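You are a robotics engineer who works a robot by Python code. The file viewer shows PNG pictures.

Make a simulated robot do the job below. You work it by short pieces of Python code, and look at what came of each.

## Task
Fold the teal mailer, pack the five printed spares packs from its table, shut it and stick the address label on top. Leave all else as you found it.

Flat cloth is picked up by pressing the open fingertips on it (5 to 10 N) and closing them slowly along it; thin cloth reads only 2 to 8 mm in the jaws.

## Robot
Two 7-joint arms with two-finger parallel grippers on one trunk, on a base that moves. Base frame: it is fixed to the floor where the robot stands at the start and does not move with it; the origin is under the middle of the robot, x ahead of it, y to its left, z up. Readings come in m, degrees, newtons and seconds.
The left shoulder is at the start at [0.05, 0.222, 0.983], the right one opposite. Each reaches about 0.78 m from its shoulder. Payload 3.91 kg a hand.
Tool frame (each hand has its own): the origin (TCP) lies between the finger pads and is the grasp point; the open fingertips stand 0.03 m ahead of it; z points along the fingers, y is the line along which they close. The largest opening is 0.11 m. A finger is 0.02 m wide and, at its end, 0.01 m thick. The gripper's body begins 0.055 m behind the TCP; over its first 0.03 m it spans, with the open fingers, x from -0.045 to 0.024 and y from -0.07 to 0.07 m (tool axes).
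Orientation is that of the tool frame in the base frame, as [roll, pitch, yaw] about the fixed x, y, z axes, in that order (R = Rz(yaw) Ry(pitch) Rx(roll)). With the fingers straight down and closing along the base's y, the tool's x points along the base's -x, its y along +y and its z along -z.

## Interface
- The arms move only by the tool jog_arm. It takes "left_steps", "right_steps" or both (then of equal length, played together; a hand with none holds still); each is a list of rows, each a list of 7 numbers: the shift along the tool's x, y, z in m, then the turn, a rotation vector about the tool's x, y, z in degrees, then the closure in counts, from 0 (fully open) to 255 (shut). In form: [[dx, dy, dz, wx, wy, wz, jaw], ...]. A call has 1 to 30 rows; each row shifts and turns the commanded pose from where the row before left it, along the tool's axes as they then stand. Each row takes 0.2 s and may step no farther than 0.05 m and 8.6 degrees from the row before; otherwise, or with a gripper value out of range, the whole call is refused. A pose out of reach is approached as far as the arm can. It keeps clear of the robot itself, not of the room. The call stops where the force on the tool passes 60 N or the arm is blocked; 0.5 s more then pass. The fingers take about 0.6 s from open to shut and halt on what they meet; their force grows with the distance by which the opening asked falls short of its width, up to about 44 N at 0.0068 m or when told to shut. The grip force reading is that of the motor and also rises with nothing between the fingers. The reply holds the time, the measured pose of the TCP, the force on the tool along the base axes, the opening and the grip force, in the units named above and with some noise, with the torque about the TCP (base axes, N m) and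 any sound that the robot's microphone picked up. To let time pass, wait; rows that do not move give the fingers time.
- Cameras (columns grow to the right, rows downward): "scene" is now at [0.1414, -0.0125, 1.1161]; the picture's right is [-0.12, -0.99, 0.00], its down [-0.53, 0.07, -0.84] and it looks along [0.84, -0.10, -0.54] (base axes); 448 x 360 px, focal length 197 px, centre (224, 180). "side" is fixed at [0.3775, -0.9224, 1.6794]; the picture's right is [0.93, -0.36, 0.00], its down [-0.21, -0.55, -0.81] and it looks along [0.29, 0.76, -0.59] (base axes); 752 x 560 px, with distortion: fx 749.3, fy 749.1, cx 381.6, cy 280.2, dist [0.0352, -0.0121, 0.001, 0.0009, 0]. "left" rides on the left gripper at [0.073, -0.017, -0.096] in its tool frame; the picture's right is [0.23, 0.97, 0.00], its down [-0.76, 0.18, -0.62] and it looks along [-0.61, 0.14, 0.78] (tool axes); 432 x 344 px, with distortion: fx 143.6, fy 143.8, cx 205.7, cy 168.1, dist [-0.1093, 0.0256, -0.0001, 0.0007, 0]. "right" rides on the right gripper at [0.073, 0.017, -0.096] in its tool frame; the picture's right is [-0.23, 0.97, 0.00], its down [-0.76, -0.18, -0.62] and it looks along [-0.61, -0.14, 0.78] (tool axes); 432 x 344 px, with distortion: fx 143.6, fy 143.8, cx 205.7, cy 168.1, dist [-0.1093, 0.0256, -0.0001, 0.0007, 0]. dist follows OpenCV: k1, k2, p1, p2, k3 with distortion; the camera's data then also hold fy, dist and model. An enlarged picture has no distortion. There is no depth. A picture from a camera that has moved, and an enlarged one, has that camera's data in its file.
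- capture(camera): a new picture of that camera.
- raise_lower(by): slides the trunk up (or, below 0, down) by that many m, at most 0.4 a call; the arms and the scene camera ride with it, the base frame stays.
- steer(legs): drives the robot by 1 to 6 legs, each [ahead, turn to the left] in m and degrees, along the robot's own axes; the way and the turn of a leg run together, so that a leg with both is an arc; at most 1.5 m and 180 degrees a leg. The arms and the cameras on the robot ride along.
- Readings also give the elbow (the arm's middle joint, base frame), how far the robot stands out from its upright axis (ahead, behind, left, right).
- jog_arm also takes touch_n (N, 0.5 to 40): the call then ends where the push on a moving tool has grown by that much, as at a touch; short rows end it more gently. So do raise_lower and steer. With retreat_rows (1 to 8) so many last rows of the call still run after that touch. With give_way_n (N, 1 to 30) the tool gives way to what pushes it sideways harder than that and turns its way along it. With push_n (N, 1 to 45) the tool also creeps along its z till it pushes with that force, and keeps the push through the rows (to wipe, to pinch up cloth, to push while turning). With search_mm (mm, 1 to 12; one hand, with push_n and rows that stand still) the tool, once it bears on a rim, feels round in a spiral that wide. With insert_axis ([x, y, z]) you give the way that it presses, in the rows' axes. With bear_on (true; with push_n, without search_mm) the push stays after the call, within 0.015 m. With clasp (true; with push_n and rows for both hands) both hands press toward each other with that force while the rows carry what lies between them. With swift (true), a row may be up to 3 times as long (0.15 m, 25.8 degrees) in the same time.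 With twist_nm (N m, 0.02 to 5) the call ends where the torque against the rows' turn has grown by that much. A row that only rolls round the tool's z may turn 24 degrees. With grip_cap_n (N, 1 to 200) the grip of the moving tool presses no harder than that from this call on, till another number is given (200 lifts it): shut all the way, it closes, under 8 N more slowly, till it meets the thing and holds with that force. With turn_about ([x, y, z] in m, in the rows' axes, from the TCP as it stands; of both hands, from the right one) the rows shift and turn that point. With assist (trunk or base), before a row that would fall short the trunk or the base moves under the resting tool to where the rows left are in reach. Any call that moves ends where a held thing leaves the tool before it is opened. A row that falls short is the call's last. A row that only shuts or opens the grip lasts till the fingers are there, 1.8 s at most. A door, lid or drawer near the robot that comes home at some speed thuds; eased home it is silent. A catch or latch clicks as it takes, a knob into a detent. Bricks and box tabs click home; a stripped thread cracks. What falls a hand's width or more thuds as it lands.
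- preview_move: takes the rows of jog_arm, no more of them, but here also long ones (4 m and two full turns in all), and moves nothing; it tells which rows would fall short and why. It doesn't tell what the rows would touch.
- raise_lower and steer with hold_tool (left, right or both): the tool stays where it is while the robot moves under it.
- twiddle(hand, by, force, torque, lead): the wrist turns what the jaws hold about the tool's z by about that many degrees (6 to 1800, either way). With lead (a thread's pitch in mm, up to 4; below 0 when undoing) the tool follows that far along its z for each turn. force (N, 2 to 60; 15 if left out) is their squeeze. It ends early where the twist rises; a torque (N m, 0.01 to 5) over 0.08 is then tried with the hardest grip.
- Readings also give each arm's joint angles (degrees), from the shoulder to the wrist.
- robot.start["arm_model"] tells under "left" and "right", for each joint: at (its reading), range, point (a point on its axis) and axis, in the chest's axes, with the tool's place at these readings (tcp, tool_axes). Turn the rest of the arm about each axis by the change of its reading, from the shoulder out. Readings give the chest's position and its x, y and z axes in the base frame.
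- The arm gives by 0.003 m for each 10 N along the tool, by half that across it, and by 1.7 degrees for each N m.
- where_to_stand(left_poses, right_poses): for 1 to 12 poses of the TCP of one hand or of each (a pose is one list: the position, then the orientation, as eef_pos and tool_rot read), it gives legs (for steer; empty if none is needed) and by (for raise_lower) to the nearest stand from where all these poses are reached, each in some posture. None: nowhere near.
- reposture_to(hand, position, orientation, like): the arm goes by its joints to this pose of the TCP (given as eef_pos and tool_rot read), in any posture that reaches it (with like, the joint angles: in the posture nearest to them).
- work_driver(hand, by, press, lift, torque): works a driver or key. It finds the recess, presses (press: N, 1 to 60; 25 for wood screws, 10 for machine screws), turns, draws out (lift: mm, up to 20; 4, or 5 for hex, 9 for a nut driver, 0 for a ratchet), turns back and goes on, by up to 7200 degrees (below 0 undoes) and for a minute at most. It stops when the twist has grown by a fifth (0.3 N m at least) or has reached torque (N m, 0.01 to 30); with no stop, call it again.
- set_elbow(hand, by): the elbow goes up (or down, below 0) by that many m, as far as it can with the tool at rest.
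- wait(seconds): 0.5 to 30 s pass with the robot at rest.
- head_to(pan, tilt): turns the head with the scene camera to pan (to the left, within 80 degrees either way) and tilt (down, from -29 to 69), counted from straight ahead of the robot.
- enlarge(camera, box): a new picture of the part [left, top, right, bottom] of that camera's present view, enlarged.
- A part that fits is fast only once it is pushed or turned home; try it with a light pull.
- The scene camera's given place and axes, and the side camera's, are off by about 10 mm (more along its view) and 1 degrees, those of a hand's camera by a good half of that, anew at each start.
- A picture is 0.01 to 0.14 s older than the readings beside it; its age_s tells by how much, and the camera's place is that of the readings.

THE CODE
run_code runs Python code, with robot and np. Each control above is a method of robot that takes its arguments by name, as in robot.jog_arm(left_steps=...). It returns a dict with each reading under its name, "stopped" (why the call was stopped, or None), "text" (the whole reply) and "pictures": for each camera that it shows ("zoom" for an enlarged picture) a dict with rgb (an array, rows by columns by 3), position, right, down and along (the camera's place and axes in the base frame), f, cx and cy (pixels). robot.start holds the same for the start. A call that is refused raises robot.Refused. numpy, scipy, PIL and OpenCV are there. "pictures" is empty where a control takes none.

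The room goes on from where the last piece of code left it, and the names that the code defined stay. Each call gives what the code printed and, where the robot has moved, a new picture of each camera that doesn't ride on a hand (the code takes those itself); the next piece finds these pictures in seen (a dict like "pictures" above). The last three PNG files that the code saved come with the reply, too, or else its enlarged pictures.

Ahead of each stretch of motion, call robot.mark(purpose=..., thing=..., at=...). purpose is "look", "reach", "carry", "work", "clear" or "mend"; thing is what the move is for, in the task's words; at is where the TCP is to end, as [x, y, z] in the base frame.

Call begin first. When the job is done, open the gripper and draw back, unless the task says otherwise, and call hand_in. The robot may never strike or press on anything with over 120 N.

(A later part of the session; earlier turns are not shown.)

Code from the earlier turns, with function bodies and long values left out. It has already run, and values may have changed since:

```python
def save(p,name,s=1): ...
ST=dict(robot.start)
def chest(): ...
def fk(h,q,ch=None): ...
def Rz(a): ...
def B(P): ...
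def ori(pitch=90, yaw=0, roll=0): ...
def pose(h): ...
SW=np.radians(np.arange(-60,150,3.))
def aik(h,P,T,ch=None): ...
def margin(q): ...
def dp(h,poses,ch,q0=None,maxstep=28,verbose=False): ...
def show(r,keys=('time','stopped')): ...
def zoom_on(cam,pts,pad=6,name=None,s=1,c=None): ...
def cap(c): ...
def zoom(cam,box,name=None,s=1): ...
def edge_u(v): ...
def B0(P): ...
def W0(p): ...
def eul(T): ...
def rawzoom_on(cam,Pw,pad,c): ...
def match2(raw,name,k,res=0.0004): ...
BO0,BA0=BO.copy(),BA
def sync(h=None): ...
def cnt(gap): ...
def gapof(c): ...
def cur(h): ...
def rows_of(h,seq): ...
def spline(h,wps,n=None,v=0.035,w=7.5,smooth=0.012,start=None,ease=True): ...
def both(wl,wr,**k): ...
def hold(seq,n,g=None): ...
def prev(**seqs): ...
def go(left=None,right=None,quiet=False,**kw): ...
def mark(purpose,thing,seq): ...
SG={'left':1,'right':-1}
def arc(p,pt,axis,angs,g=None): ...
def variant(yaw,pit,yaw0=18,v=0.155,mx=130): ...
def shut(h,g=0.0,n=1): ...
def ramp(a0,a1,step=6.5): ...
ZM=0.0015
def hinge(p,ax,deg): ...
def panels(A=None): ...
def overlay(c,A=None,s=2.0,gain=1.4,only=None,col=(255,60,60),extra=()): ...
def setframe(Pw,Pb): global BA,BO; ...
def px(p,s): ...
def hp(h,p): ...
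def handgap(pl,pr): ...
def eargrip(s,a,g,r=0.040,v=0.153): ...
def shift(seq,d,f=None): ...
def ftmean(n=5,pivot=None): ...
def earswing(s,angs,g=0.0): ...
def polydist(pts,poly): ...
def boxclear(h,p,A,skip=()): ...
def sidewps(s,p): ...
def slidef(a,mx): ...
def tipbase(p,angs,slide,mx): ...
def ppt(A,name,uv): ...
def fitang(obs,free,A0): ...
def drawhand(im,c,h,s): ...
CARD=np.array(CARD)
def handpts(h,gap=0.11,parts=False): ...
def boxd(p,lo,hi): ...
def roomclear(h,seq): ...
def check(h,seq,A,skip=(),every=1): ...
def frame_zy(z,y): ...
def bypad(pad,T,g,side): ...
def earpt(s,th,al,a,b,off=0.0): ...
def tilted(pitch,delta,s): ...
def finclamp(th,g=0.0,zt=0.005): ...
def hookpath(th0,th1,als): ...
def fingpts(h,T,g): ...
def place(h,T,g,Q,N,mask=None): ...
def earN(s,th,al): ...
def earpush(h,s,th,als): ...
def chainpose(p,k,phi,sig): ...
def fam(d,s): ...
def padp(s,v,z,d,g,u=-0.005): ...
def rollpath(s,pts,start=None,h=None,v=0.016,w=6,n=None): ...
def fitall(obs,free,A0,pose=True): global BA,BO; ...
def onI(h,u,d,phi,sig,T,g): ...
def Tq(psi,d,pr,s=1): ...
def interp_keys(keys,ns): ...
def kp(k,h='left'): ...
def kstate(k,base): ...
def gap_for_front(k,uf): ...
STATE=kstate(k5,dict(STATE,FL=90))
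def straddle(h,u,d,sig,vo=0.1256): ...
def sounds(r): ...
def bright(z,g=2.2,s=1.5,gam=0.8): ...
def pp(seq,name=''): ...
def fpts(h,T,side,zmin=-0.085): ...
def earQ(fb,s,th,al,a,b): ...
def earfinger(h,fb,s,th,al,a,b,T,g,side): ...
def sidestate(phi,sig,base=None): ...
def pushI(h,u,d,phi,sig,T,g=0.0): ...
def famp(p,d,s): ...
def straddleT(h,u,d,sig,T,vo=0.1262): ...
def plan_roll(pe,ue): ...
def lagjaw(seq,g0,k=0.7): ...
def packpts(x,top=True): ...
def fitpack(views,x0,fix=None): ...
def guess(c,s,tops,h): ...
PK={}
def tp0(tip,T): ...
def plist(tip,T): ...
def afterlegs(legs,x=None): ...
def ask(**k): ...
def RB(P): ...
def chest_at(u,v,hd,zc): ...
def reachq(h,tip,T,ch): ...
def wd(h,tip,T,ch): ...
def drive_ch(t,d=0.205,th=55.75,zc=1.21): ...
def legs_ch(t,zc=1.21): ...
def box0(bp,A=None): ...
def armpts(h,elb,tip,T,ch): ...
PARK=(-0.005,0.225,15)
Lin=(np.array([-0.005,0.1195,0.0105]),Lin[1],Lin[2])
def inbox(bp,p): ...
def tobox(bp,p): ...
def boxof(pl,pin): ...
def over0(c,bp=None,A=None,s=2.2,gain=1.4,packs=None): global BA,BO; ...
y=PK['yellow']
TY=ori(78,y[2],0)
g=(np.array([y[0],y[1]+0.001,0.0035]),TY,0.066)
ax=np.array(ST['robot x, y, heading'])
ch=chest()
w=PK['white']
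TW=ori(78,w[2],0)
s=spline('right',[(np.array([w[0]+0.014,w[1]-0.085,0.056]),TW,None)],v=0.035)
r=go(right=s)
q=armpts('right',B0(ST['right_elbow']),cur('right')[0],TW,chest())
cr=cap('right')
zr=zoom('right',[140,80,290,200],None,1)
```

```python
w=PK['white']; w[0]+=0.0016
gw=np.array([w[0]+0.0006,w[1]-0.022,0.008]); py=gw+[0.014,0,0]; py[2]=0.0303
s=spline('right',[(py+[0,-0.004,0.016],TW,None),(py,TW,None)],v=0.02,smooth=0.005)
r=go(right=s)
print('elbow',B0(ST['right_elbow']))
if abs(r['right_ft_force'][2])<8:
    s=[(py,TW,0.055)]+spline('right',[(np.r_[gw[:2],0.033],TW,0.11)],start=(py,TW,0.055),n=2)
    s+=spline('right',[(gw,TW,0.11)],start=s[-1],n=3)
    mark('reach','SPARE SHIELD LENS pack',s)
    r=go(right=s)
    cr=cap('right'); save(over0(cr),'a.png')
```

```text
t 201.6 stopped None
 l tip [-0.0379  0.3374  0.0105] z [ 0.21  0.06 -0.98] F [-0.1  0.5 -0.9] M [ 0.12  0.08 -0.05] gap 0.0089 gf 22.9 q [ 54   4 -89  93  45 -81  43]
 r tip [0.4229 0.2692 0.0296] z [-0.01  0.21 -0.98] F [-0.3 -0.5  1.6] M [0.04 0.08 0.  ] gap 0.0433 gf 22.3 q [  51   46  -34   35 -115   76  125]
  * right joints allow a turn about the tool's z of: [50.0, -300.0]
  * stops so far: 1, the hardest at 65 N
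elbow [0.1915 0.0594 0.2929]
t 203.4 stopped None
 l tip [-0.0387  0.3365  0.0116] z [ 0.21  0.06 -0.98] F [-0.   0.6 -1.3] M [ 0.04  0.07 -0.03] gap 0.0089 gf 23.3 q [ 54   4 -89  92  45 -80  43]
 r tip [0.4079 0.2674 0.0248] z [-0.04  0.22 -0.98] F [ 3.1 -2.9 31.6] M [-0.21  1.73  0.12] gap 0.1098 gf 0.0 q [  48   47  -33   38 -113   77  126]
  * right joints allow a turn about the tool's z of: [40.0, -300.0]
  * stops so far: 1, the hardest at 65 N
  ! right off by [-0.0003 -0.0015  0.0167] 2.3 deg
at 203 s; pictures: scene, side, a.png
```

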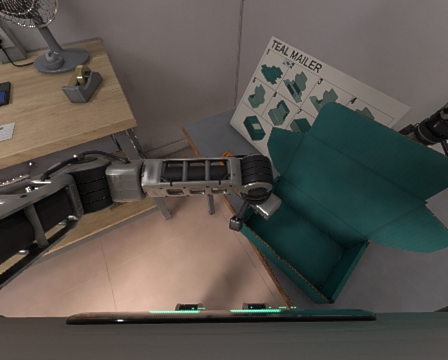

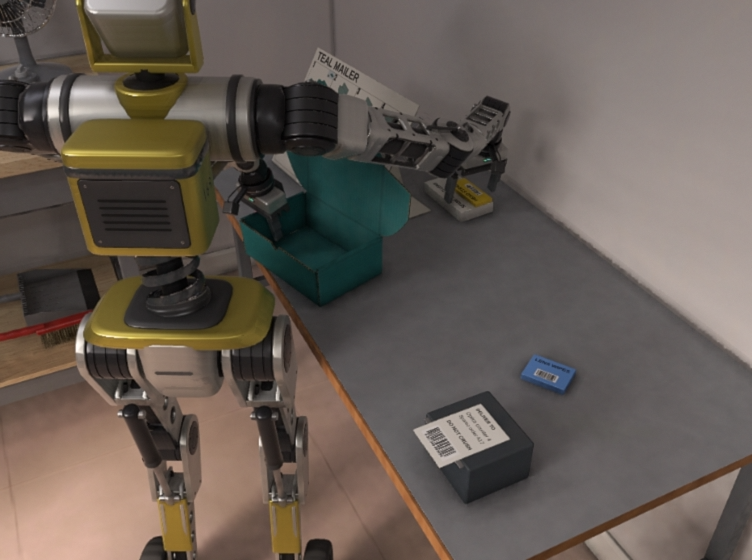

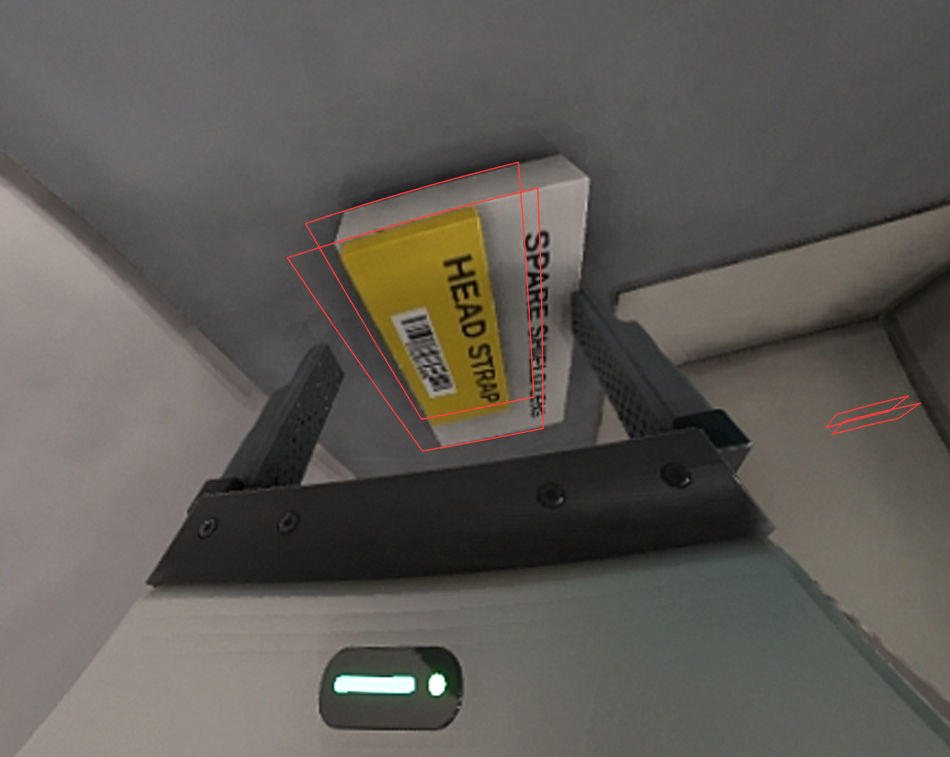

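```python
w=PK['white']=fitpack([(cr,2.2,[(335,246),(588,178),(563,422),(441,446)],[(342,211),(560,155)])],list(w+[-0.017,0,0,0,0,0]),fix={3:w[3],4:w[4]})
TW=ori(78,w[2],0); e=Rz(w[2])[:,0]
gw=np.r_[w[:2],0.008]-0.021*e
c0=cur('right')
s=spline('right',[(np.r_[c0[0][:2],0.036],None,None)],n=2)
s+=spline('right',[(np.r_[gw[:2],0.036],TW,None)],start=s[-1],n=2)
s2=spline('right',[(gw,TW,None)],start=s[-1],n=3)
mark('mend','SPARE SHIELD LENS pack',s2)
r=go(right=s,quiet=True)
r=go(right=s2,touch_n=8)
cr=cap('right'); save(over0(cr),'a.png')
```

```text
[ 0.393   0.2913 90.9144  0.1564  0.0853  0.0249] res mrad 10.67
  ! right off by [ 0.0001  0.0002 -0.0018] 0.4 deg
t 206.1 stopped None
 l tip [-0.0373  0.3371  0.0101] z [ 0.21  0.06 -0.98] F [ 0.   1.7 -1.3] M [0.05 0.08 0.  ] gap 0.0089 gf 23.7 q [ 54   4 -89  93  45 -81  43]
 r tip [0.3926 0.2709 0.0076] z [-0.01  0.2  -0.98] F [ 0.1 -0.3 -0.2] M [0.   0.   0.01] gap 0.1101 gf 0.1 q [  42   49  -34   48 -114   74  134]
  * right joints allow a turn about the tool's z of: [40.0, -300.0]
  * stops so far: 1, the hardest at 65 N
at 206 s; pictures: scene, side, a.png
```

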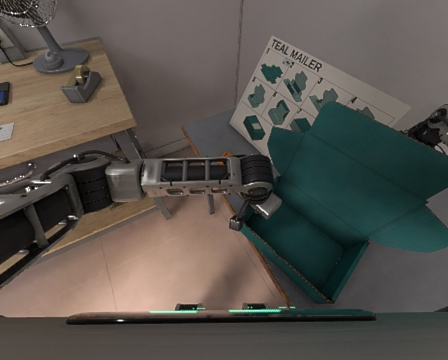

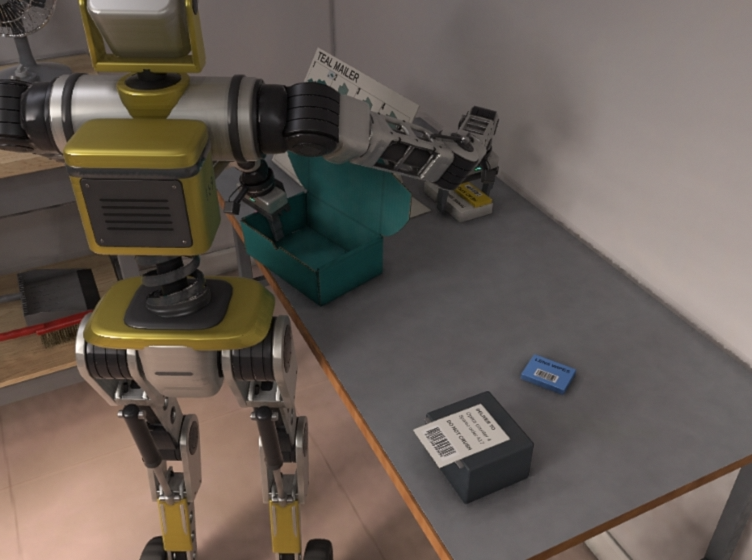

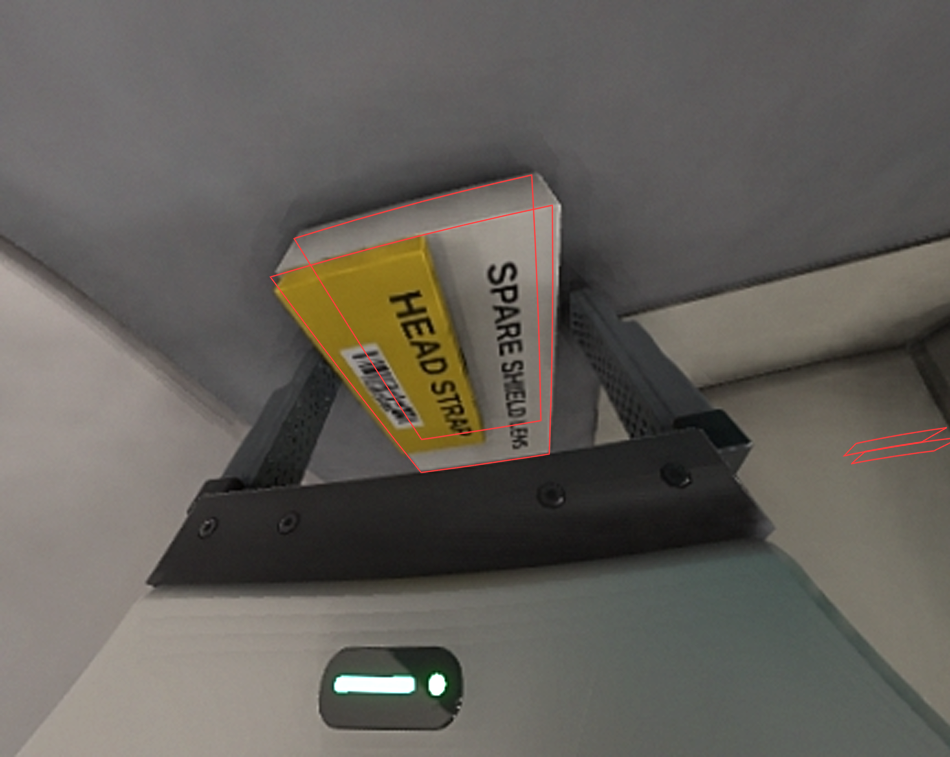

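```python
gw2=gw+[-0.001,0,0]
mark('reach','SPARE SHIELD LENS pack',[(gw2,TW,0)])
r=go(right=[(gw2,TW,0.094),(gw2,TW,0.0795),(gw2,TW,0.0795)])
def branches(h,tip,T,ch):
    r=aik(h,*tp0(tip,T),ch)
    if r is None: return print('   out of reach')
    for b in (0,1):
        q=r[0][b]; m=margin(q); ok=np.where(m>8)[0]; i=m.argmax()
        print('   q6%s'%'+-'[b],round(float(m[i])),q[i].round().astype(int),'elb',B0(r[1][i]).round(2),'sw ok',np.degrees(SW[ok[[0,-1]]]).round() if len(ok) else None)
def back_ch(t):
    x=afterlegs([[-0.148*t,-60*t]]); return np.r_[x[:2],1.21],Rz(x[2])
print(B0(back_ch(1)[0]))
for n,tip,hd,t in [('hold0',[0.17,-0.17,0.1],75,0),('hold.5',[0.17,-0.17,0.1],75,.5),('hold1',[0.17,-0.17,0.1],75,1),('box90',[-0.005,0.0,0.01],90,1),('box90up',[-0.005,0.0,0.11],90,1),('box70',[-0.005,0.0,0.01],70,1),('blue',[0.21,-0.273,0.003],31,1)]:
    print(n); branches('right',tip,ori(78,hd,0),back_ch(t))
```

```text
t 207.3 stopped None
 l tip [-0.0373  0.3371  0.0101] z [ 0.21  0.06 -0.98] F [-0.9  0.6 -0.6] M [ 0.11  0.08 -0.01] gap 0.0089 gf 23.3 q [ 54   5 -89  93  45 -81  43]
 r tip [0.3909 0.2717 0.0074] z [-0.01  0.2  -0.98] F [-0.1 -0.6 -0.8] M [ 0.05 -0.02  0.  ] gap 0.0826 gf 19.9 q [  42   49  -34   49 -114   74  134]
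  * left_mean force: [-0.13, 0.09, -1.3]
  * right_mean force: [-0.23, 0.17, 0.07]
  * right joints allow a turn about the tool's z of: [40.0, -300.0]
  * stops so far: 1, the hardest at 65 N
  ! right off by [-0.0013  0.0015 -0.0006] 0.4 deg
[-0.4187  0.0073  0.4102]
hold0
   q6+ 11 [ -55   13   84  117 -109  102  115] elb [-0.12 -0.23  0.24] sw ok [ 6. 15.]
   q6- 11 [ -55   13   84  117   71 -102  -65] elb [-0.12 -0.23  0.24] sw ok [ 6. 15.]
hold.5
   q6+ 27 [ -17   63   19  109 -107   88  145] elb [-0.07 -0.38  0.28] sw ok [15. 66.]
   q6- 35 [-26  72  20 109  79 -79 -33] elb [-0.07 -0.4   0.33] sw ok [15. 66.]
hold1
   q6+ 41 [  86   28 -104   57  -75   67  131] elb [-0.09 -0.33  0.39] sw ok [ 12. 135.]
   q6- 47 [  85   28 -100   57  102  -68  -48] elb [-0.1  -0.33  0.38] sw ok [-33. 135.]
box90
   q6+ 25 [  39   15  -58   91 -133   90  147] elb [-0.18 -0.28  0.19] sw ok [ 33. 147.]
   q6- 45 [ 62  22 -89  91  68 -70 -20] elb [-0.12 -0.31  0.28] sw ok [  9. 147.]
box90up
   q6+ 15 [  52   18  -59  100 -120   98  157] elb [-0.13 -0.29  0.24] sw ok [ 60. 147.]
   q6- 44 [ 82  24 -97 100  84 -70 -14] elb [-0.09 -0.32  0.37] sw ok [ 60. 147.]
box70
   q6+ 14 [  27    8  -43   94 -150   97  158] elb [-0.22 -0.24  0.15] sw ok [39. 54.]
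   q6- 46 [ 64  23 -92  94  64 -68   5] elb [-0.11 -0.31  0.28] sw ok [  9. 147.]
blue
   q6+ 24 [  58   16  -31   29 -139   72  148] elb [-0.11 -0.29  0.27] sw ok [-60. 132.]
   q6- 27 [ 57   4  18  29  -5 -76 -45] elb [-0.11 -0.24  0.26] sw ok [-60. 132.]
at 207 s; pictures: scene, side
```

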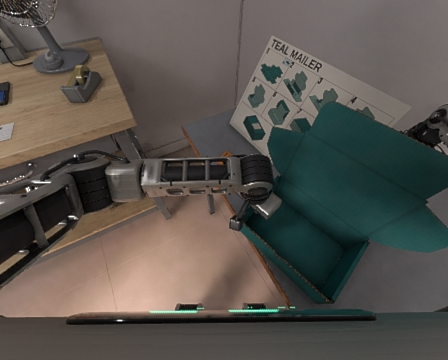

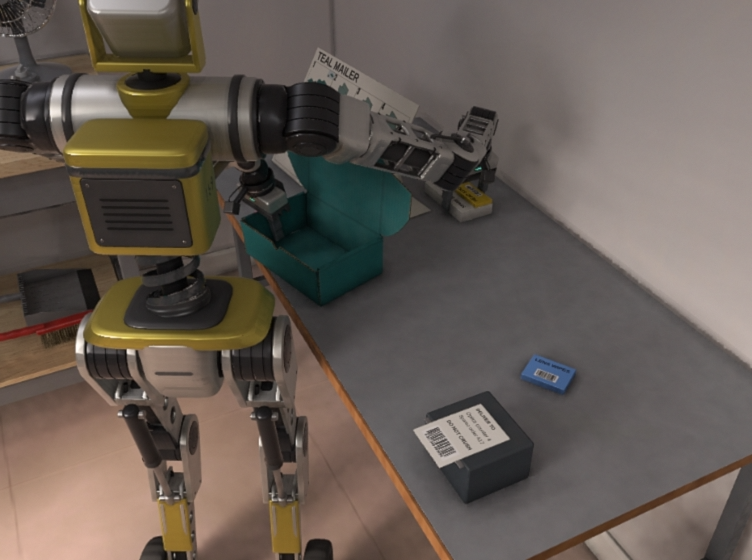

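```python
P,T=pose('right'); WZ=B(P+0.03*T[:,2])[2]
s=spline('right',[(gw2+[0,-0.004,0.035],TW,None),(np.array([0.36,0.17,0.085]),ori(78,97,0),None),(np.array([0.305,0.04,0.115]),ori(78,103,0),None)],v=0.03,smooth=0.015)
t=prev(right=s)
print(min(boxclear('right',tobox(PARK,p),STATE)[0] for p in s),roomclear('right',s))
if 'every row' in t:
    mark('carry','SPARE SHIELD LENS and HEAD STRAP packs',[(np.array([-0.005,0.0,0.011]),ori(78,90,0),0)])
    r=go(right=s)
    print('elbow',B0(ST['right_elbow']))
    cr=cap('right'); save(bright(cr,1.3,2,1),'a.png')
```

```text
preview: every row is in reach
0.1028 card 0.085 disp 0.357
t 210.0 stopped None
 l tip [-0.0374  0.3371  0.01  ] z [ 0.21  0.06 -0.98] F [-0.1 -0.4 -0.9] M [0.07 0.09 0.03] gap 0.0089 gf 23.0 q [ 54   5 -89  93  45 -81  43]
 r tip [0.3049 0.0434 0.116 ] z [-0.05  0.2  -0.98] F [ 1.  -0.4  0. ] M [-0.   -0.01  0.01] gap 0.0826 gf 18.9 q [ 10 117 -57 102 -48  39 110]
  * right joints allow a turn about the tool's z of: [140.0, -290.0]
  * stops so far: 1, the hardest at 65 N
  ! right off by [-0.0001  0.0036  0.001 ] 0.4 deg
elbow [ 0.1575 -0.1322  0.5333]
at 210 s; pictures: scene, side, a.png
```

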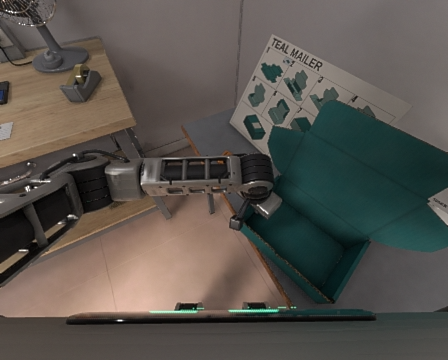

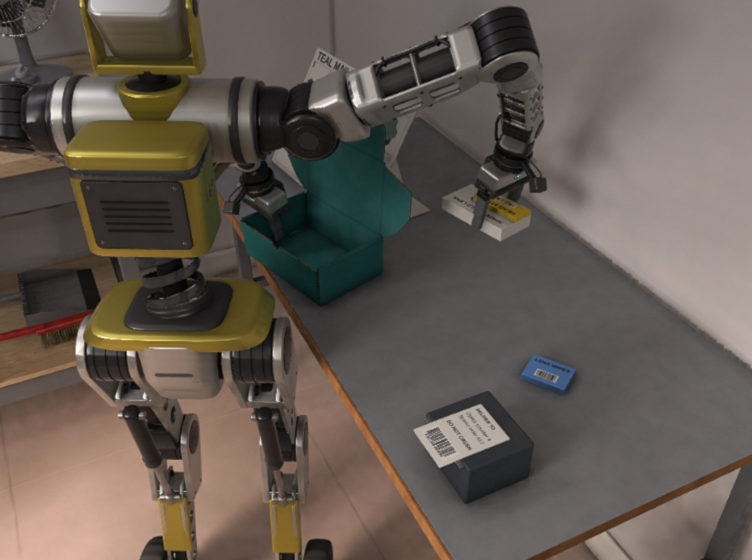

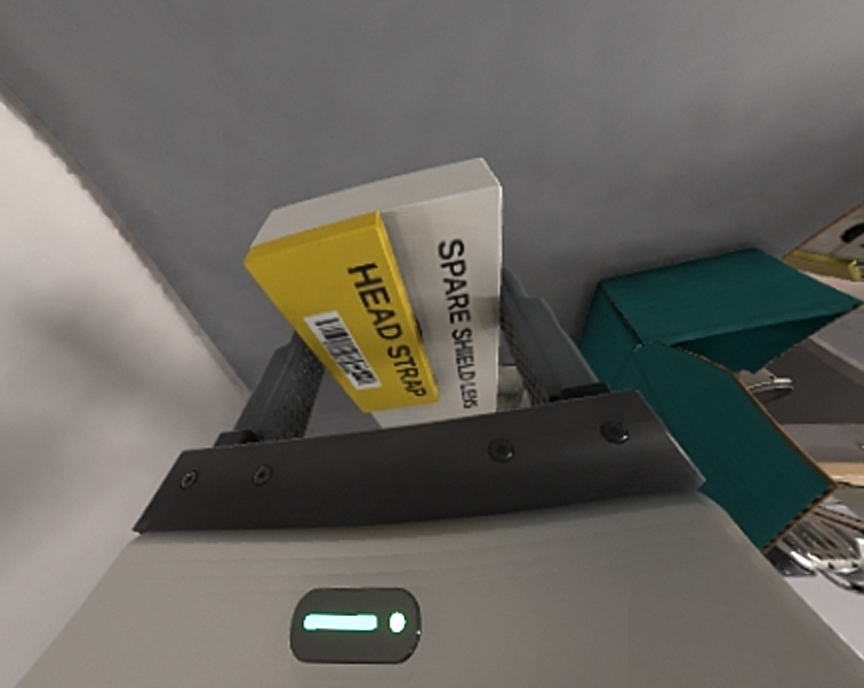

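```python
r=robot.steer(legs=[[-0.067,-27.0]],hold_tool='left'); show(r)
if not r['stopped']:
    rest=-(r['robot x, y, heading'][2]-BA0)
    r=robot.steer(legs=[[-0.081,rest]],hold_tool='both'); show(r)
sync('right'); sync('left')
ax=np.array(ST['robot x, y, heading']); ch=chest(); print('axis',B0(np.r_[ax[:2],0.8]).round(3),ax[2]-BA0,'S',B0(ch[0]+ch[1]@[0.05,-0.2222,0]).round(3),'elbow',B0(ST['right_elbow']).round(3))
cr=cap('right'); save(bright(cr,1.3,2,1),'a.png')
```

```text
t 214.7 stopped None
 l tip [-0.0375  0.3366  0.012 ] z [ 0.21  0.06 -0.98] F [ 0.5 -0.1 -0.8] M [-0.01  0.12 -0.01] gap 0.0089 gf 23.3 q [ 52  33 -80 104  46 -79  52]
 r tip [ 0.1788 -0.2751  0.1154] z [ 0.05  0.2  -0.98] F [ 1.1  0.1 -1.1] M [ 0.02 -0.01  0.  ] gap 0.0826 gf 18.7 q [ 10 117 -58 102 -48  39 109]
  * stops so far: 1, the hardest at 65 N
t 216.8 stopped None
 l tip [-0.0368  0.3358  0.0112] z [ 0.21  0.06 -0.98] F [-1.3  0.2 -0.2] M [-0.09  0.07 -0.05] gap 0.0089 gf 23.0 q [ 50  41 -77 107  47 -78  54]
 r tip [ 0.1785 -0.2753  0.1154] z [ 0.05  0.2  -0.98] F [-1.2 -0.4 -0.8] M [-0.04 -0.02 -0.03] gap 0.0826 gf 19.3 q [ -7 105 -25  96 -64  50 123]
  * stops so far: 1, the hardest at 65 N
  * cut short: leg 1
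axis [-0.354  0.018  0.   ] 26.05 S [-0.212 -0.158  0.413] elbow [-0.061 -0.409  0.48 ]
at 217 s; pictures: scene, side, a.png
```

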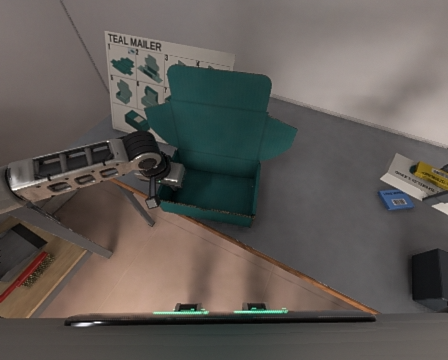

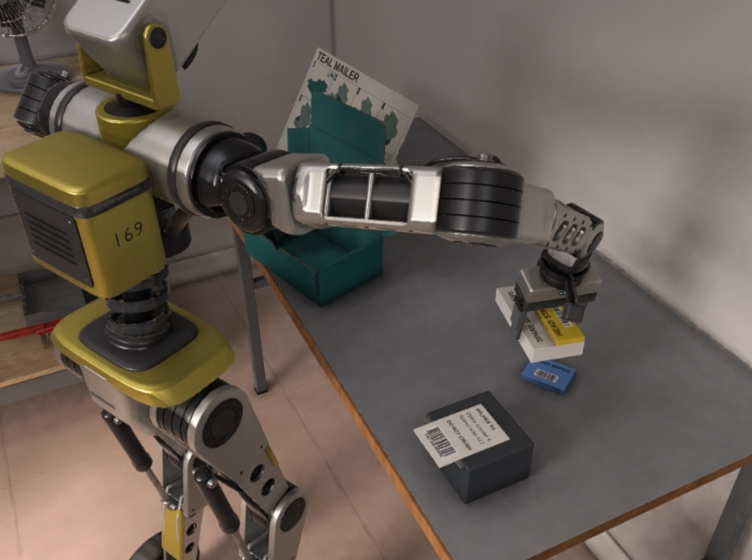

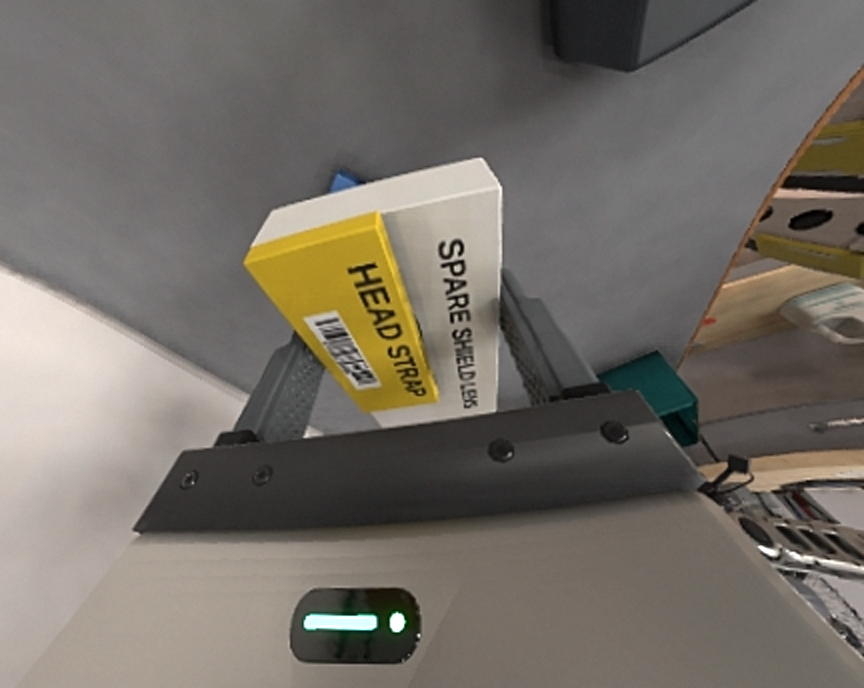

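```python
robot.mark(purpose='carry',thing='teal mailer',at=plist([-0.003,0.15,0.011],ori(77,0,0))[:3])
r=robot.steer(legs=[[-0.068,-26.0]],hold_tool='right'); show(r)
sync('right'); sync('left')
ax=np.array(ST['robot x, y, heading']); ch=chest(); print('axis',B0(np.r_[ax[:2],0.8]).round(3),ax[2]-BA0,'S',B0(ch[0]+ch[1]@[0.05,-0.2222,0]).round(3),'elbow',B0(ST['right_elbow']).round(3))
BOX=boxof(cur('left'),Lin); print(BOX)
save(over0(cap('scene')),'b.png')
```

```text
t 221.8 stopped None
 l tip [-0.0027  0.2215  0.0118] z [ 0.21  0.   -0.98] F [-0.  -1.  -0.7] M [ 0.06  0.03 -0.02] gap 0.0089 gf 23.5 q [ 50  41 -77 106  47 -78  53]
 r tip [ 0.18   -0.272   0.1151] z [ 0.05  0.2  -0.98] F [0.2 0.2 0. ] M [-0.01 -0.02  0.02] gap 0.0826 gf 19.4 q [-66 135  27  72 -41  50 112]
  * stops so far: 1, the hardest at 65 N
  * cut short: leg 1
axis [-0.396  0.011  0.   ] 9.95 S [-0.31  -0.205  0.413] elbow [-0.069 -0.368  0.483]
(np.float64(0.0005485901895846391), np.float64(0.10197804396867184), np.float64(-0.8349712677202775))
at 222 s; pictures: scene, side, b.png
```

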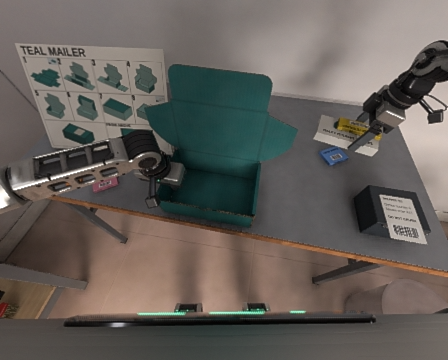

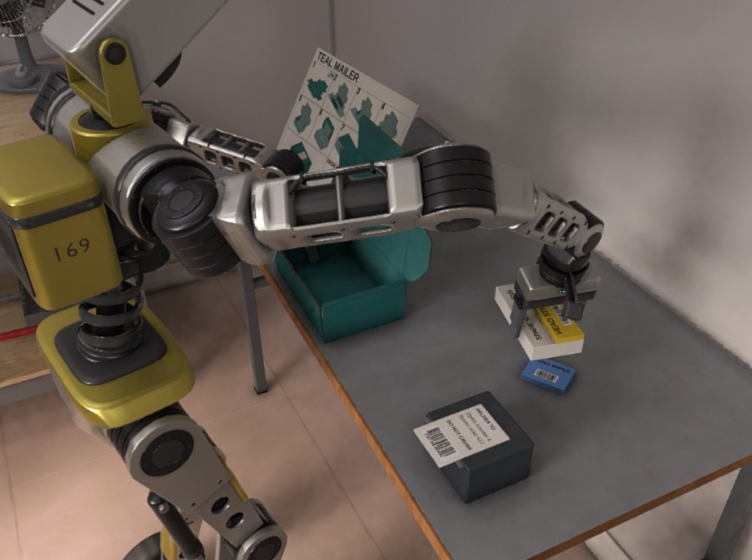

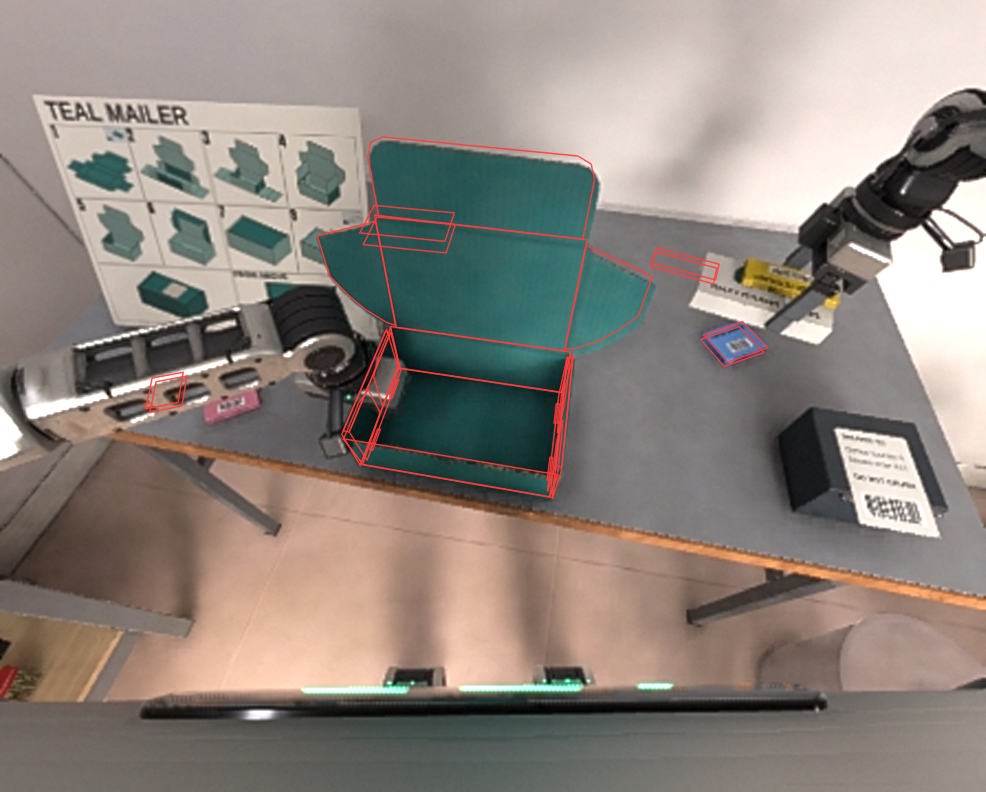

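```python
def lidstate(eps,w,tau=0.,wr=None):
    return dict(STATE,lid=180-eps-STATE['Bk'],WL=w,WR=w if wr is None else wr,tuck=tau)
def wingpose(s,eps,w,g,ell=0.110,x=0.046,beta=28,back=0.0):
    """hand clamped on a wing near its front corner; beta: its lean from the lid's long direction"""
    M=panels(lidstate(eps,w))['_W'+('L' if s>0 else 'R')]; b=np.radians(beta)
    z=np.array([-np.cos(b),-s*np.sin(b),0]); y=np.array([0,0,-s*1.]); xx=np.cross(y,z)
    T=M[:3,:3]@np.c_[xx,y,z]; return (M[:3,:3]@np.array([0.162+ell,s*(0.112+x),ZM])+M[:3,3]-back*T[:,2],T,g)
print(wingpose(1,36,92,0),wingpose(-1,36,92,0)[1].round(2))
def rq(h,bp,p,ch=None):
    q=inbox(bp,p); ch=ch or chest(); return wd(h,q[0],q[1],ch),reachq(h,q[0],q[1],ch)
for bp in [(0.06,0.06,10),(0.03,0.06,10)]:
    print(bp)
    for h in SG:
        for eps,w_ in [(96,0),(92,45),(85,95),(60,95),(36,92)]: print('  ',h,eps,w_,rq(h,bp,wingpose(SG[h],eps,w_,0)))
    print('  behind',rq('left',bp,(np.array([0.1,0.03,0.06]),ori(72,0,0),0)))
    print('  tuck',rq('right',bp,(np.array([-0.08,-0.03,0.205]),ori(60,0,0),0)),rq('right',bp,(np.array([-0.06,0,0.11]),ori(40,0,0),0)))
    for ro in (90,-90): print('  label',ro,rq('right',bp,(np.array([-0.04,-0.025,0.10]),ori(10,0,ro),0)))
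for ro in (90,-90):
    for du in (0,-0.12): print('disp',ro,du,rq('right',(0,0,0),(np.array([-0.072+du,-0.366,0.075]),ori(0,-1.5,ro),0)))
```

```text
(array([-0.0302,  0.1104,  0.1117]), array([[-0.1389, -0.0205,  0.9901],
       [-0.0308,  0.9994,  0.0164],
       [-0.9898, -0.0282, -0.1394]]), 0) [[-0.14  0.02  0.99]
 [ 0.03  1.   -0.02]
 [-0.99  0.03 -0.14]]
(0.06, 0.06, 10)
   left 96 0 (0.527, (39.0, [91, 31, -99, 60, 123, -76, -65], [-0.15, 0.41, 0.42]))
   left 92 45 (0.401, (42.0, [74, 44, -72, 102, 76, -72, 11], [-0.2, 0.46, 0.35]))
   left 85 95 (0.355, (31.0, [89, 31, -96, 113, 53, -84, 92], [-0.15, 0.41, 0.41]))
   left 60 95 (0.295, (17.0, [-3, -4, -32, 127, -33, -75, 28], [-0.38, 0.2, 0.12]))
   left 36 92 (0.345, (28.0, [-18, 7, -35, 116, -72, -39, 69], [-0.46, 0.24, 0.13]))
   right 96 0 (0.532, (36.0, [92, 35, -101, 58, 126, -79, -71], [-0.03, -0.31, 0.42]))
   right 92 45 (0.402, (43.0, [72, 51, -70, 101, 80, -71, 3], [-0.08, -0.39, 0.36]))
   right 85 95 (0.338, (26.0, [79, 40, -85, 118, 49, -87, 82], [-0.05, -0.34, 0.37]))
   right 60 95 (0.274, (12.0, [-9, -10, -19, 132, -25, -68, 12], [-0.35, -0.15, 0.12]))
   right 36 92 (0.328, (24.0, [-25, 2, -20, 120, -63, -24, 58], [-0.42, -0.23, 0.14]))
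  behind (0.512, (31.0, [72, 8, -90, 66, 58, -72, 64], [-0.11, 0.3, 0.32]))
  tuck (0.277, (12.0, [82, 27, -87, 132, 55, -101, 100], [-0.02, -0.27, 0.38])) (0.313, (21.0, [-4, -2, -45, 123, -36, -82, 35], [-0.32, -0.18, 0.12]))
  label 90 (0.358, (19.0, [-23, -4, -33, 113, -77, -32, 153], [-0.41, -0.19, 0.13]))
  label -90 (0.358, (31.0, [-12, 9, -45, 113, -72, -49, -19], [-0.35, -0.25, 0.12]))
(0.03, 0.06, 10)
   left 96 0 (0.498, (42.0, [93, 37, -100, 72, 122, -73, -60], [-0.17, 0.44, 0.42]))
   left 92 45 (0.371, (35.0, [62, 45, -59, 109, 71, -79, 12], [-0.22, 0.46, 0.32]))
   left 85 95 (0.326, (24.0, [82, 33, -89, 120, 49, -91, 92], [-0.16, 0.42, 0.38]))
   left 60 95 (0.272, (11.0, [-14, -12, -30, 133, -37, -68, 19], [-0.43, 0.15, 0.13]))
   left 36 92 (0.33, (24.0, [-27, 3, -31, 120, -79, -32, 70], [-0.51, 0.22, 0.14]))
   right 96 0 (0.502, (40.0, [94, 41, -102, 70, 124, -75, -65], [-0.04, -0.34, 0.42]))
   right 92 45 (0.372, (35.0, [59, 50, -54, 109, 73, -79, 6], [-0.09, -0.39, 0.32]))
   right 85 95 (0.312, (20.0, [73, 40, -80, 124, 46, -93, 84], [-0.05, -0.34, 0.35]))
   right 60 95 (0.254, (7.0, [-17, -15, -20, 137, -28, -65, 8], [-0.39, -0.13, 0.13]))
   right 36 92 (0.316, (21.0, [-33, -1, -20, 123, -70, -19, 61], [-0.45, -0.22, 0.15]))
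  behind (0.484, (35.0, [71, 12, -90, 77, 56, -75, 70], [-0.12, 0.32, 0.32]))
  tuck (0.257, (8.0, [80, 24, -86, 136, 54, -106, 105], [-0.02, -0.26, 0.36])) (0.3, (18.0, [-12, -4, -47, 126, -43, -79, 33], [-0.36, -0.18, 0.12]))
  label 90 (0.349, (15.0, [-30, -6, -33, 115, -86, -28, 157], [-0.45, -0.18, 0.15]))
  label -90 (0.349, (29.0, [-19, 7, -45, 115, -78, -46, -19], [-0.39, -0.24, 0.13]))
disp 90 0 (0.372, (27.0, [-39, 74, -46, 109, -88, -87, -121], [-0.31, -0.49, 0.33]))
disp 90 -0.12 (0.386, (13.0, [-52, 69, -52, 106, -99, -102, -121], [-0.35, -0.49, 0.33]))
disp -90 0 (0.372, (27.0, [-39, 74, -46, 109, -88, -87, 59], [-0.31, -0.49, 0.33]))
disp -90 -0.12 (0.386, (13.0, [-52, 69, -52, 106, -99, -102, 59], [-0.35, -0.49, 0.33]))
at 222 s; pictures: none, as the robot has not moved
```

```python
keysL=[(96,0),(95,15),(93.5,30),(92,45),(90,60),(88,75),(85,88),(80,95),(72,95),(64,95),(56,95),(48,94),(42,93),(36,92)]
for bp in [(0.09,0.08,10),(0.11,0.08,10)]:
    for h in SG:
        ps=[inbox(bp,wingpose(SG[h],e_,w_,0.04 if i==0 else 0)) for i,(e_,w_) in enumerate(keysL)]
        res=dp(h,[tp0(p[0],p[1]) for p in ps],chest())
        print(bp,h,wd(h,ps[0][0],ps[0][1],chest()),roomclear(h,ps),None if res is None else (round(res[0]),margin(res[1]).round().tolist(),res[2].round().tolist()))
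    print('box-card %.3f'%min(polydist(np.concatenate([np.linspace(a,b,8) for a,b in zip(p,np.roll(p,-1,0))]),B0(CARD)).min() for p in box0(bp).values()))
```

```text
(0.09, 0.08, 10) left 0.561 card 0.031 disp 0.401 (92, [22.0, 29.0, 35.0, 37.0, 36.0, 31.0, 26.0, 23.0, 24.0, 21.0, 21.0, 23.0, 26.0, 28.0], [63.0, 63.0, 66.0, 69.0, 75.0, 81.0, 87.0, 90.0, 93.0, 93.0, 93.0, 93.0, 93.0, 93.0])
(0.09, 0.08, 10) right 0.563 card 0.280 disp 0.189 (95, [21.0, 28.0, 34.0, 37.0, 36.0, 32.0, 27.0, 24.0, 24.0, 20.0, 19.0, 21.0, 24.0, 29.0], [60.0, 60.0, 63.0, 66.0, 72.0, 78.0, 84.0, 87.0, 90.0, 93.0, 93.0, 93.0, 93.0, 93.0])
box-card 0.037
(0.11, 0.08, 10) left 0.58 card 0.014 disp 0.400 (100097, [20.0, 26.0, 32.0, 36.0, 35.0, 31.0, 26.0, 24.0, 25.0, 26.0, 25.0, 26.0, 29.0, 32.0], [57.0, 57.0, 60.0, 66.0, 72.0, 78.0, 84.0, 87.0, 90.0, 90.0, 90.0, 90.0, 90.0, 90.0])
(0.11, 0.08, 10) right 0.583 card 0.271 disp 0.189 (100104, [18.0, 25.0, 31.0, 36.0, 36.0, 32.0, 28.0, 25.0, 27.0, 23.0, 22.0, 24.0, 27.0, 32.0], [51.0, 54.0, 57.0, 63.0, 69.0, 75.0, 81.0, 84.0, 87.0, 90.0, 90.0, 90.0, 90.0, 90.0])
box-card 0.022
at 222 s; pictures: none, as the robot has not moved
```

```python
FIN=(0.085,0.065,10.0)
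Ldown=(Lin[0]+[0,0,-0.001],Lin[1],Lin[2])
sl=spline('left',[inbox(FIN,Ldown)],n=6)
sl+=[inbox(FIN,(Ldown[0],Ldown[1],0.03))]*2
sl+=spline('left',[inbox(FIN,(np.array([-0.02,0.1195,0.10]),Lin[1],0.03))],start=sl[-1],n=4)
sr=spline('right',[inbox(FIN,(np.array([0.0,-0.27,0.118]),ori(78,85,0),None))],n=8)
sr2=spline('right',[inbox(FIN,(np.array([0.0,-0.026,0.118]),ori(78,90,0),None)),inbox(FIN,(np.array([0.0,-0.026,0.011]),ori(78,90,0),None))],start=sr[-1],v=0.03,smooth=0.008)
prev(left=sl)
prev(right=sr+sr2)
for i,(pl,pr) in enumerate(zip(sl[:8],sr)):
    bp=boxof(pl,Lin); print(i,np.round(bp,3),boxclear('right',tobox(bp,pr),STATE),roomclear('right',[pr]),roomclear('left',[pl]))
for p in (sr[-1],sr2[-5],sr2[-1]): branches('right',p[0],p[1],chest())
```

```text
preview: every row is in reach
preview: right hand would fall short: row 13, 14, 15, 16, 17, 18, 19, 20, 21 (row 13: joint 1, 2 at its end (1 is at the shoulder); short by 0.027 m and 1.0 degrees; another posture of the arm reaches the last pose; with assist the robot looks for a place from which the rows are in reach)
0 [0.009 0.098 0.248] (0.1538, 'body', 'WR') card 0.514 disp 0.092 card 0.116 disp 0.457
1 [0.026 0.09  2.414] (0.135, 'body', 'WR') card 0.506 disp 0.091 card 0.108 disp 0.448
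2 [0.043 0.083 4.581] (0.1237, 'body', 'WR') card 0.498 disp 0.091 card 0.100 disp 0.439
3 [0.06  0.076 6.748] (0.1141, 'body', 'WR') card 0.488 disp 0.093 card 0.095 disp 0.430
4 [0.077 0.069 8.916] (0.1043, 'body', 'WR') card 0.478 disp 0.096 card 0.091 disp 0.421
5 [ 0.085  0.065 10.   ] (0.0996, 'body', 'WR') card 0.467 disp 0.099 card 0.089 disp 0.417
6 [ 0.085  0.065 10.   ] (0.094, 'body', 'WR') card 0.457 disp 0.104 card 0.082 disp 0.417
7 [ 0.085  0.065 10.   ] (0.0879, 'body', 'WR') card 0.452 disp 0.107 card 0.082 disp 0.417
   q6+ 45 [  88   57 -102   86  -80   69  121] elb [-0.09 -0.41  0.4 ] sw ok [ 33. 111.]
   q6- 45 [  88   57 -102   86  100  -69  -59] elb [-0.09 -0.41  0.4 ] sw ok [ 33. 111.]
   q6+ 27 [  99   21 -120   84  -71   55  145] elb [-0.02 -0.24  0.45] sw ok [ 48. 147.]
   q6- 46 [ 84  25 -98  84  92 -69 -32] elb [-0.02 -0.27  0.38] sw ok [ 48. 147.]
   q6+ 35 [  52   19  -66   75 -119   80  137] elb [-0.07 -0.24  0.24] sw ok [ 27. 144.]
   q6- 45 [ 67  22 -90  75  79 -67 -37] elb [-0.04 -0.25  0.3 ] sw ok [  3. 144.]
at 222 s; pictures: scene, side
```

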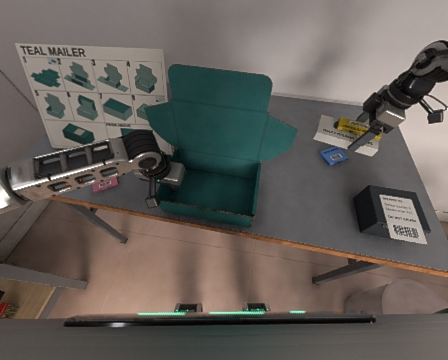

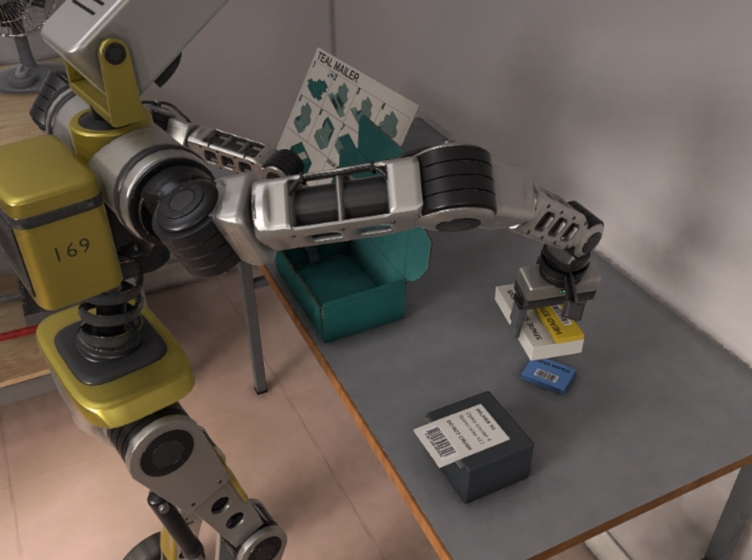

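```python
def tprev(h,s):
    if len(s)>30: s=[s[i] for i in np.unique(np.linspace(0,len(s)-1,30).round().astype(int))]
    return robot.preview_move(**{h+'_steps':rows_of(h,s)})['text']
top=inbox(FIN,(np.array([0.0,-0.026,0.118]),ori(78,90,0),None)); bot=inbox(FIN,(np.array([0.0,-0.026,0.011]),ori(78,90,0),None))
for via,hd in [([-0.03,-0.28,0.12],80),([-0.03,-0.28,0.12],50),([0.0,-0.35,0.12],70),([-0.08,-0.25,0.12],80),([-0.08,-0.32,0.12],60),([-0.03,-0.28,0.2],80),([-0.06,-0.2,0.12],100),([0.03,-0.42,0.12],80)]:
    s=spline('right',[(np.array(via),ori(78,hd,0),None),top,bot],v=0.035,smooth=0.01)
    print(via,hd,tprev('right',s)[:150])
```

```text
[-0.03, -0.28, 0.12] 80 right hand would fall short: row 14, 15, 16, 17, 18, 19, 20 (row 14: joint 1, 2 at its end (1 is at the shoulder); short by 0.016 m and 1.0 degrees; a
[-0.03, -0.28, 0.12] 50 right hand would fall short: row 14, 15, 16, 17, 18, 19, 20 (row 14: joint 1, 2 at its end (1 is at the shoulder); short by 0.012 m and 2.0 degrees; a
[0.0, -0.35, 0.12] 70 right hand would fall short: row 16, 17, 18, 19, 20, 21, 22 (row 16: joint 1, 2 at its end (1 is at the shoulder); short by 0.025 m and 2.0 degrees; a
[-0.08, -0.25, 0.12] 80 right hand would fall short: row 16, 17, 18, 19, 20, 21, 22 (row 16: joint 1, 2 at its end (1 is at the shoulder); short by 0.024 m and 1.0 degrees; a
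[-0.08, -0.32, 0.12] 60 right hand would fall short: row 18, 19, 20, 21, 22, 23, 24 (row 18: joint 1, 2 at its end (1 is at the shoulder); short by 0.022 m and 2.0 degrees; a
[-0.03, -0.28, 0.2] 80 right hand would fall short: row 15, 16, 17, 18, 19, 20, 21 (row 15: joint 1, 2 at its end (1 is at the shoulder); short by 0.009 m and 0.0 degrees; a
[-0.06, -0.2, 0.12] 100 right hand would fall short: row 14, 15, 16, 17, 18, 19, 20 (row 14: joint 1, 2 at its end (1 is at the shoulder); short by 0.024 m and 0.0 degrees; a
[0.03, -0.42, 0.12] 80 right hand would fall short: row 18, 19, 20, 21, 22, 23, 24 (row 18: joint 1, 2 at its end (1 is at the shoulder); short by 0.029 m and 1.0 degrees; a
at 222 s; pictures: scene, side
```

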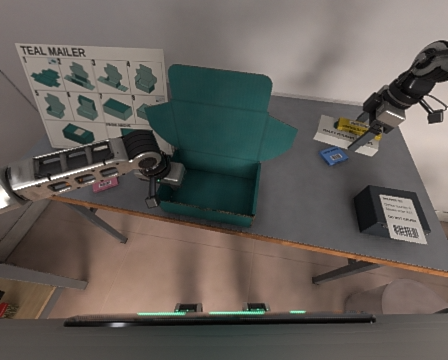

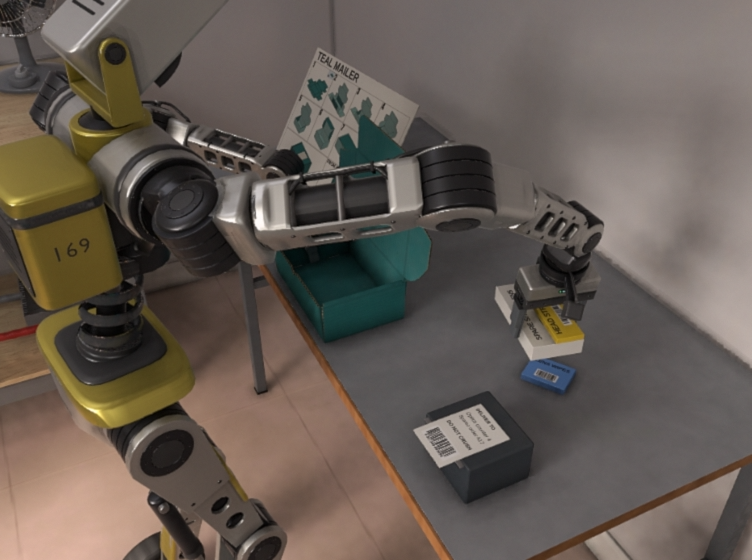

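```python
q0=np.array(ST['right_joint angles'],float); ch=chest()
P0,T0,_,_=fk('right',q0,ch); print('fk err',(P0-pose('right')[0]).round(4))
up_t=T0.T@np.array([0,0,1.])
def jpath(h,qa,qb,n=21):
    out=[]
    for t in np.linspace(0,1,n):
        P,T,pts,_=fk(h,qa+(qb-qa)*t,ch); Tb=Rz(-BA0)@T; out.append((B0(P+0.03*T[:,2]),Tb,np.degrees(np.arccos(np.clip((T@up_t)[2],-1,1))),B0(pts[3])))
    return out
res=[]
for u in (-0.05,0.0,0.05,0.1,0.15):
  for v in (-0.32,-0.26,-0.2,-0.14):
    for z in (0.12,0.16):
      for hd in (60,80,100):
        r_=aik('right',*tp0([u,v,z],ori(78,hd,0)),ch)
        if r_ is None: continue
        Q=r_[0][0]; m=margin(Q)
        for i in np.where(m>15)[0][::2]:
            pa=jpath('right',q0,Q[i],9); tips=np.array([p[0] for p in pa])
            res.append((max(p[2] for p in pa),np.linalg.norm(np.diff(tips,axis=0),axis=1).sum()+np.linalg.norm(tips[-1]-top[0]),tips[:,2].min(),u,v,z,hd,Q[i].round()))
res.sort(key=lambda r:r[0]+25*r[1])
for r_ in res[:10]: print(np.round(r_[:7],3),r_[7])
```

```text
fk err [-0.0015 -0.0007  0.    ]
[  5.128   0.587   0.115   0.     -0.32    0.16  100.   ] [-24.  85.  19. 113. -84.  83. 110.]
[ 5.877  0.582  0.115  0.    -0.32   0.12  80.   ] [-34.  82.  23. 115. -91.  75. 130.]
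[  5.432   0.613   0.115   0.     -0.32    0.16  100.   ] [-13.  81.  12. 113. -88.  89. 110.]
[  5.248   0.627   0.115   0.     -0.32    0.12  100.   ] [-13.  88.  -0. 111. -85.  74. 109.]
[ 6.658  0.579  0.115  0.    -0.32   0.16  80.   ] [-29.  80.  28. 116. -90.  84. 131.]
[  5.46    0.635   0.115   0.     -0.32    0.12  100.   ] [-12.  83.   2. 111. -89.  79. 109.]
[ 6.226  0.607  0.115  0.    -0.32   0.12  80.   ] [-24.  78.  17. 115. -94.  80. 129.]
[  5.904   0.629   0.115   0.     -0.32    0.16  100.   ] [ -8.  76.  11. 113. -91.  94. 111.]
[ 7.321  0.576  0.115  0.    -0.32   0.12  60.   ] [-38.  79.  28. 118. -97.  74. 152.]
[ 6.81   0.599  0.115  0.    -0.32   0.16  80.   ] [-20.  75.  22. 116. -93.  90. 131.]
at 222 s; pictures: none, as the robot has not moved
```

```python
for lim in (72,62,50):
    print(lim)
    for r_ in [r for r in res if r[7][1]<=lim][:5]: print(np.round(r_[:7],3),r_[7])
```

```text
72
[ 4.938  0.686  0.115  0.05  -0.32   0.16  80.   ] [ 14.  72.  -8. 105. -95.  93. 128.]
[  6.41    0.643   0.115   0.     -0.32    0.16  100.   ] [ -5.  71.  11. 113. -94.  99. 110.]
[ 5.288  0.689  0.115  0.05  -0.32   0.16  80.   ] [ 13.  68.  -3. 105. -99.  98. 128.]
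[ 7.183  0.617  0.115  0.    -0.32   0.16  80.   ] [-14.  71.  19. 116. -96.  95. 130.]
[ 6.087  0.661  0.115  0.05  -0.32   0.16  60.   ] [   7.   70.    0.  109. -100.   93.  149.]
62
[ 5.8    0.722  0.115  0.05  -0.32   0.12  80.   ] [   8.   59.    1.  104. -108.  100.  123.]
[ 5.014  0.764  0.115  0.1   -0.32   0.16  60.   ] [  26.   61.  -11.   97. -108.  100.  144.]
[ 6.694  0.697  0.115  0.05  -0.32   0.12  60.   ] [   4.   61.    3.  108. -109.   95.  145.]
[ 7.657  0.668  0.115  0.    -0.32   0.12  80.   ] [  -9.   59.   16.  115. -107.  100.  126.]
[ 6.819  0.707  0.114  0.05  -0.32   0.12  60.   ] [   4.   56.    6.  108. -113.  100.  143.]
50
[ 6.43   0.882  0.086  0.15  -0.26   0.12  60.   ] [  37.   47.  -22.   87. -119.   98.  144.]
[ 9.328  0.802  0.079  0.1   -0.2    0.12  80.   ] [  35.   48.  -27.   99. -114.  100.  138.]
[ 6.913  0.902  0.086  0.15  -0.26   0.12  80.   ] [  42.   48.  -27.   82. -114.   98.  124.]
[  9.138   0.821   0.08    0.1    -0.2     0.12  100.   ] [  42.   50.  -36.   95. -107.   98.  119.]
[ 7.273  0.903  0.099  0.15  -0.32   0.12  60.   ] [  34.   50.  -15.   82. -118.   99.  135.]
at 222 s; pictures: none, as the robot has not moved
```

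```python
zp=zoom('scene',[80,165,130,205],None,1); save(bright(zp,1.3,2,1),'a.png')
zs=zoom_on('side',B(W0([[-0.06,0.38,0],[0.03,0.38,0],[-0.06,0.57,0],[0.03,0.57,0]]))); save(bright(zs,1.3,1.3,1),'b.png')
```

```text
at 222 s; pictures: a.png, b.png
```

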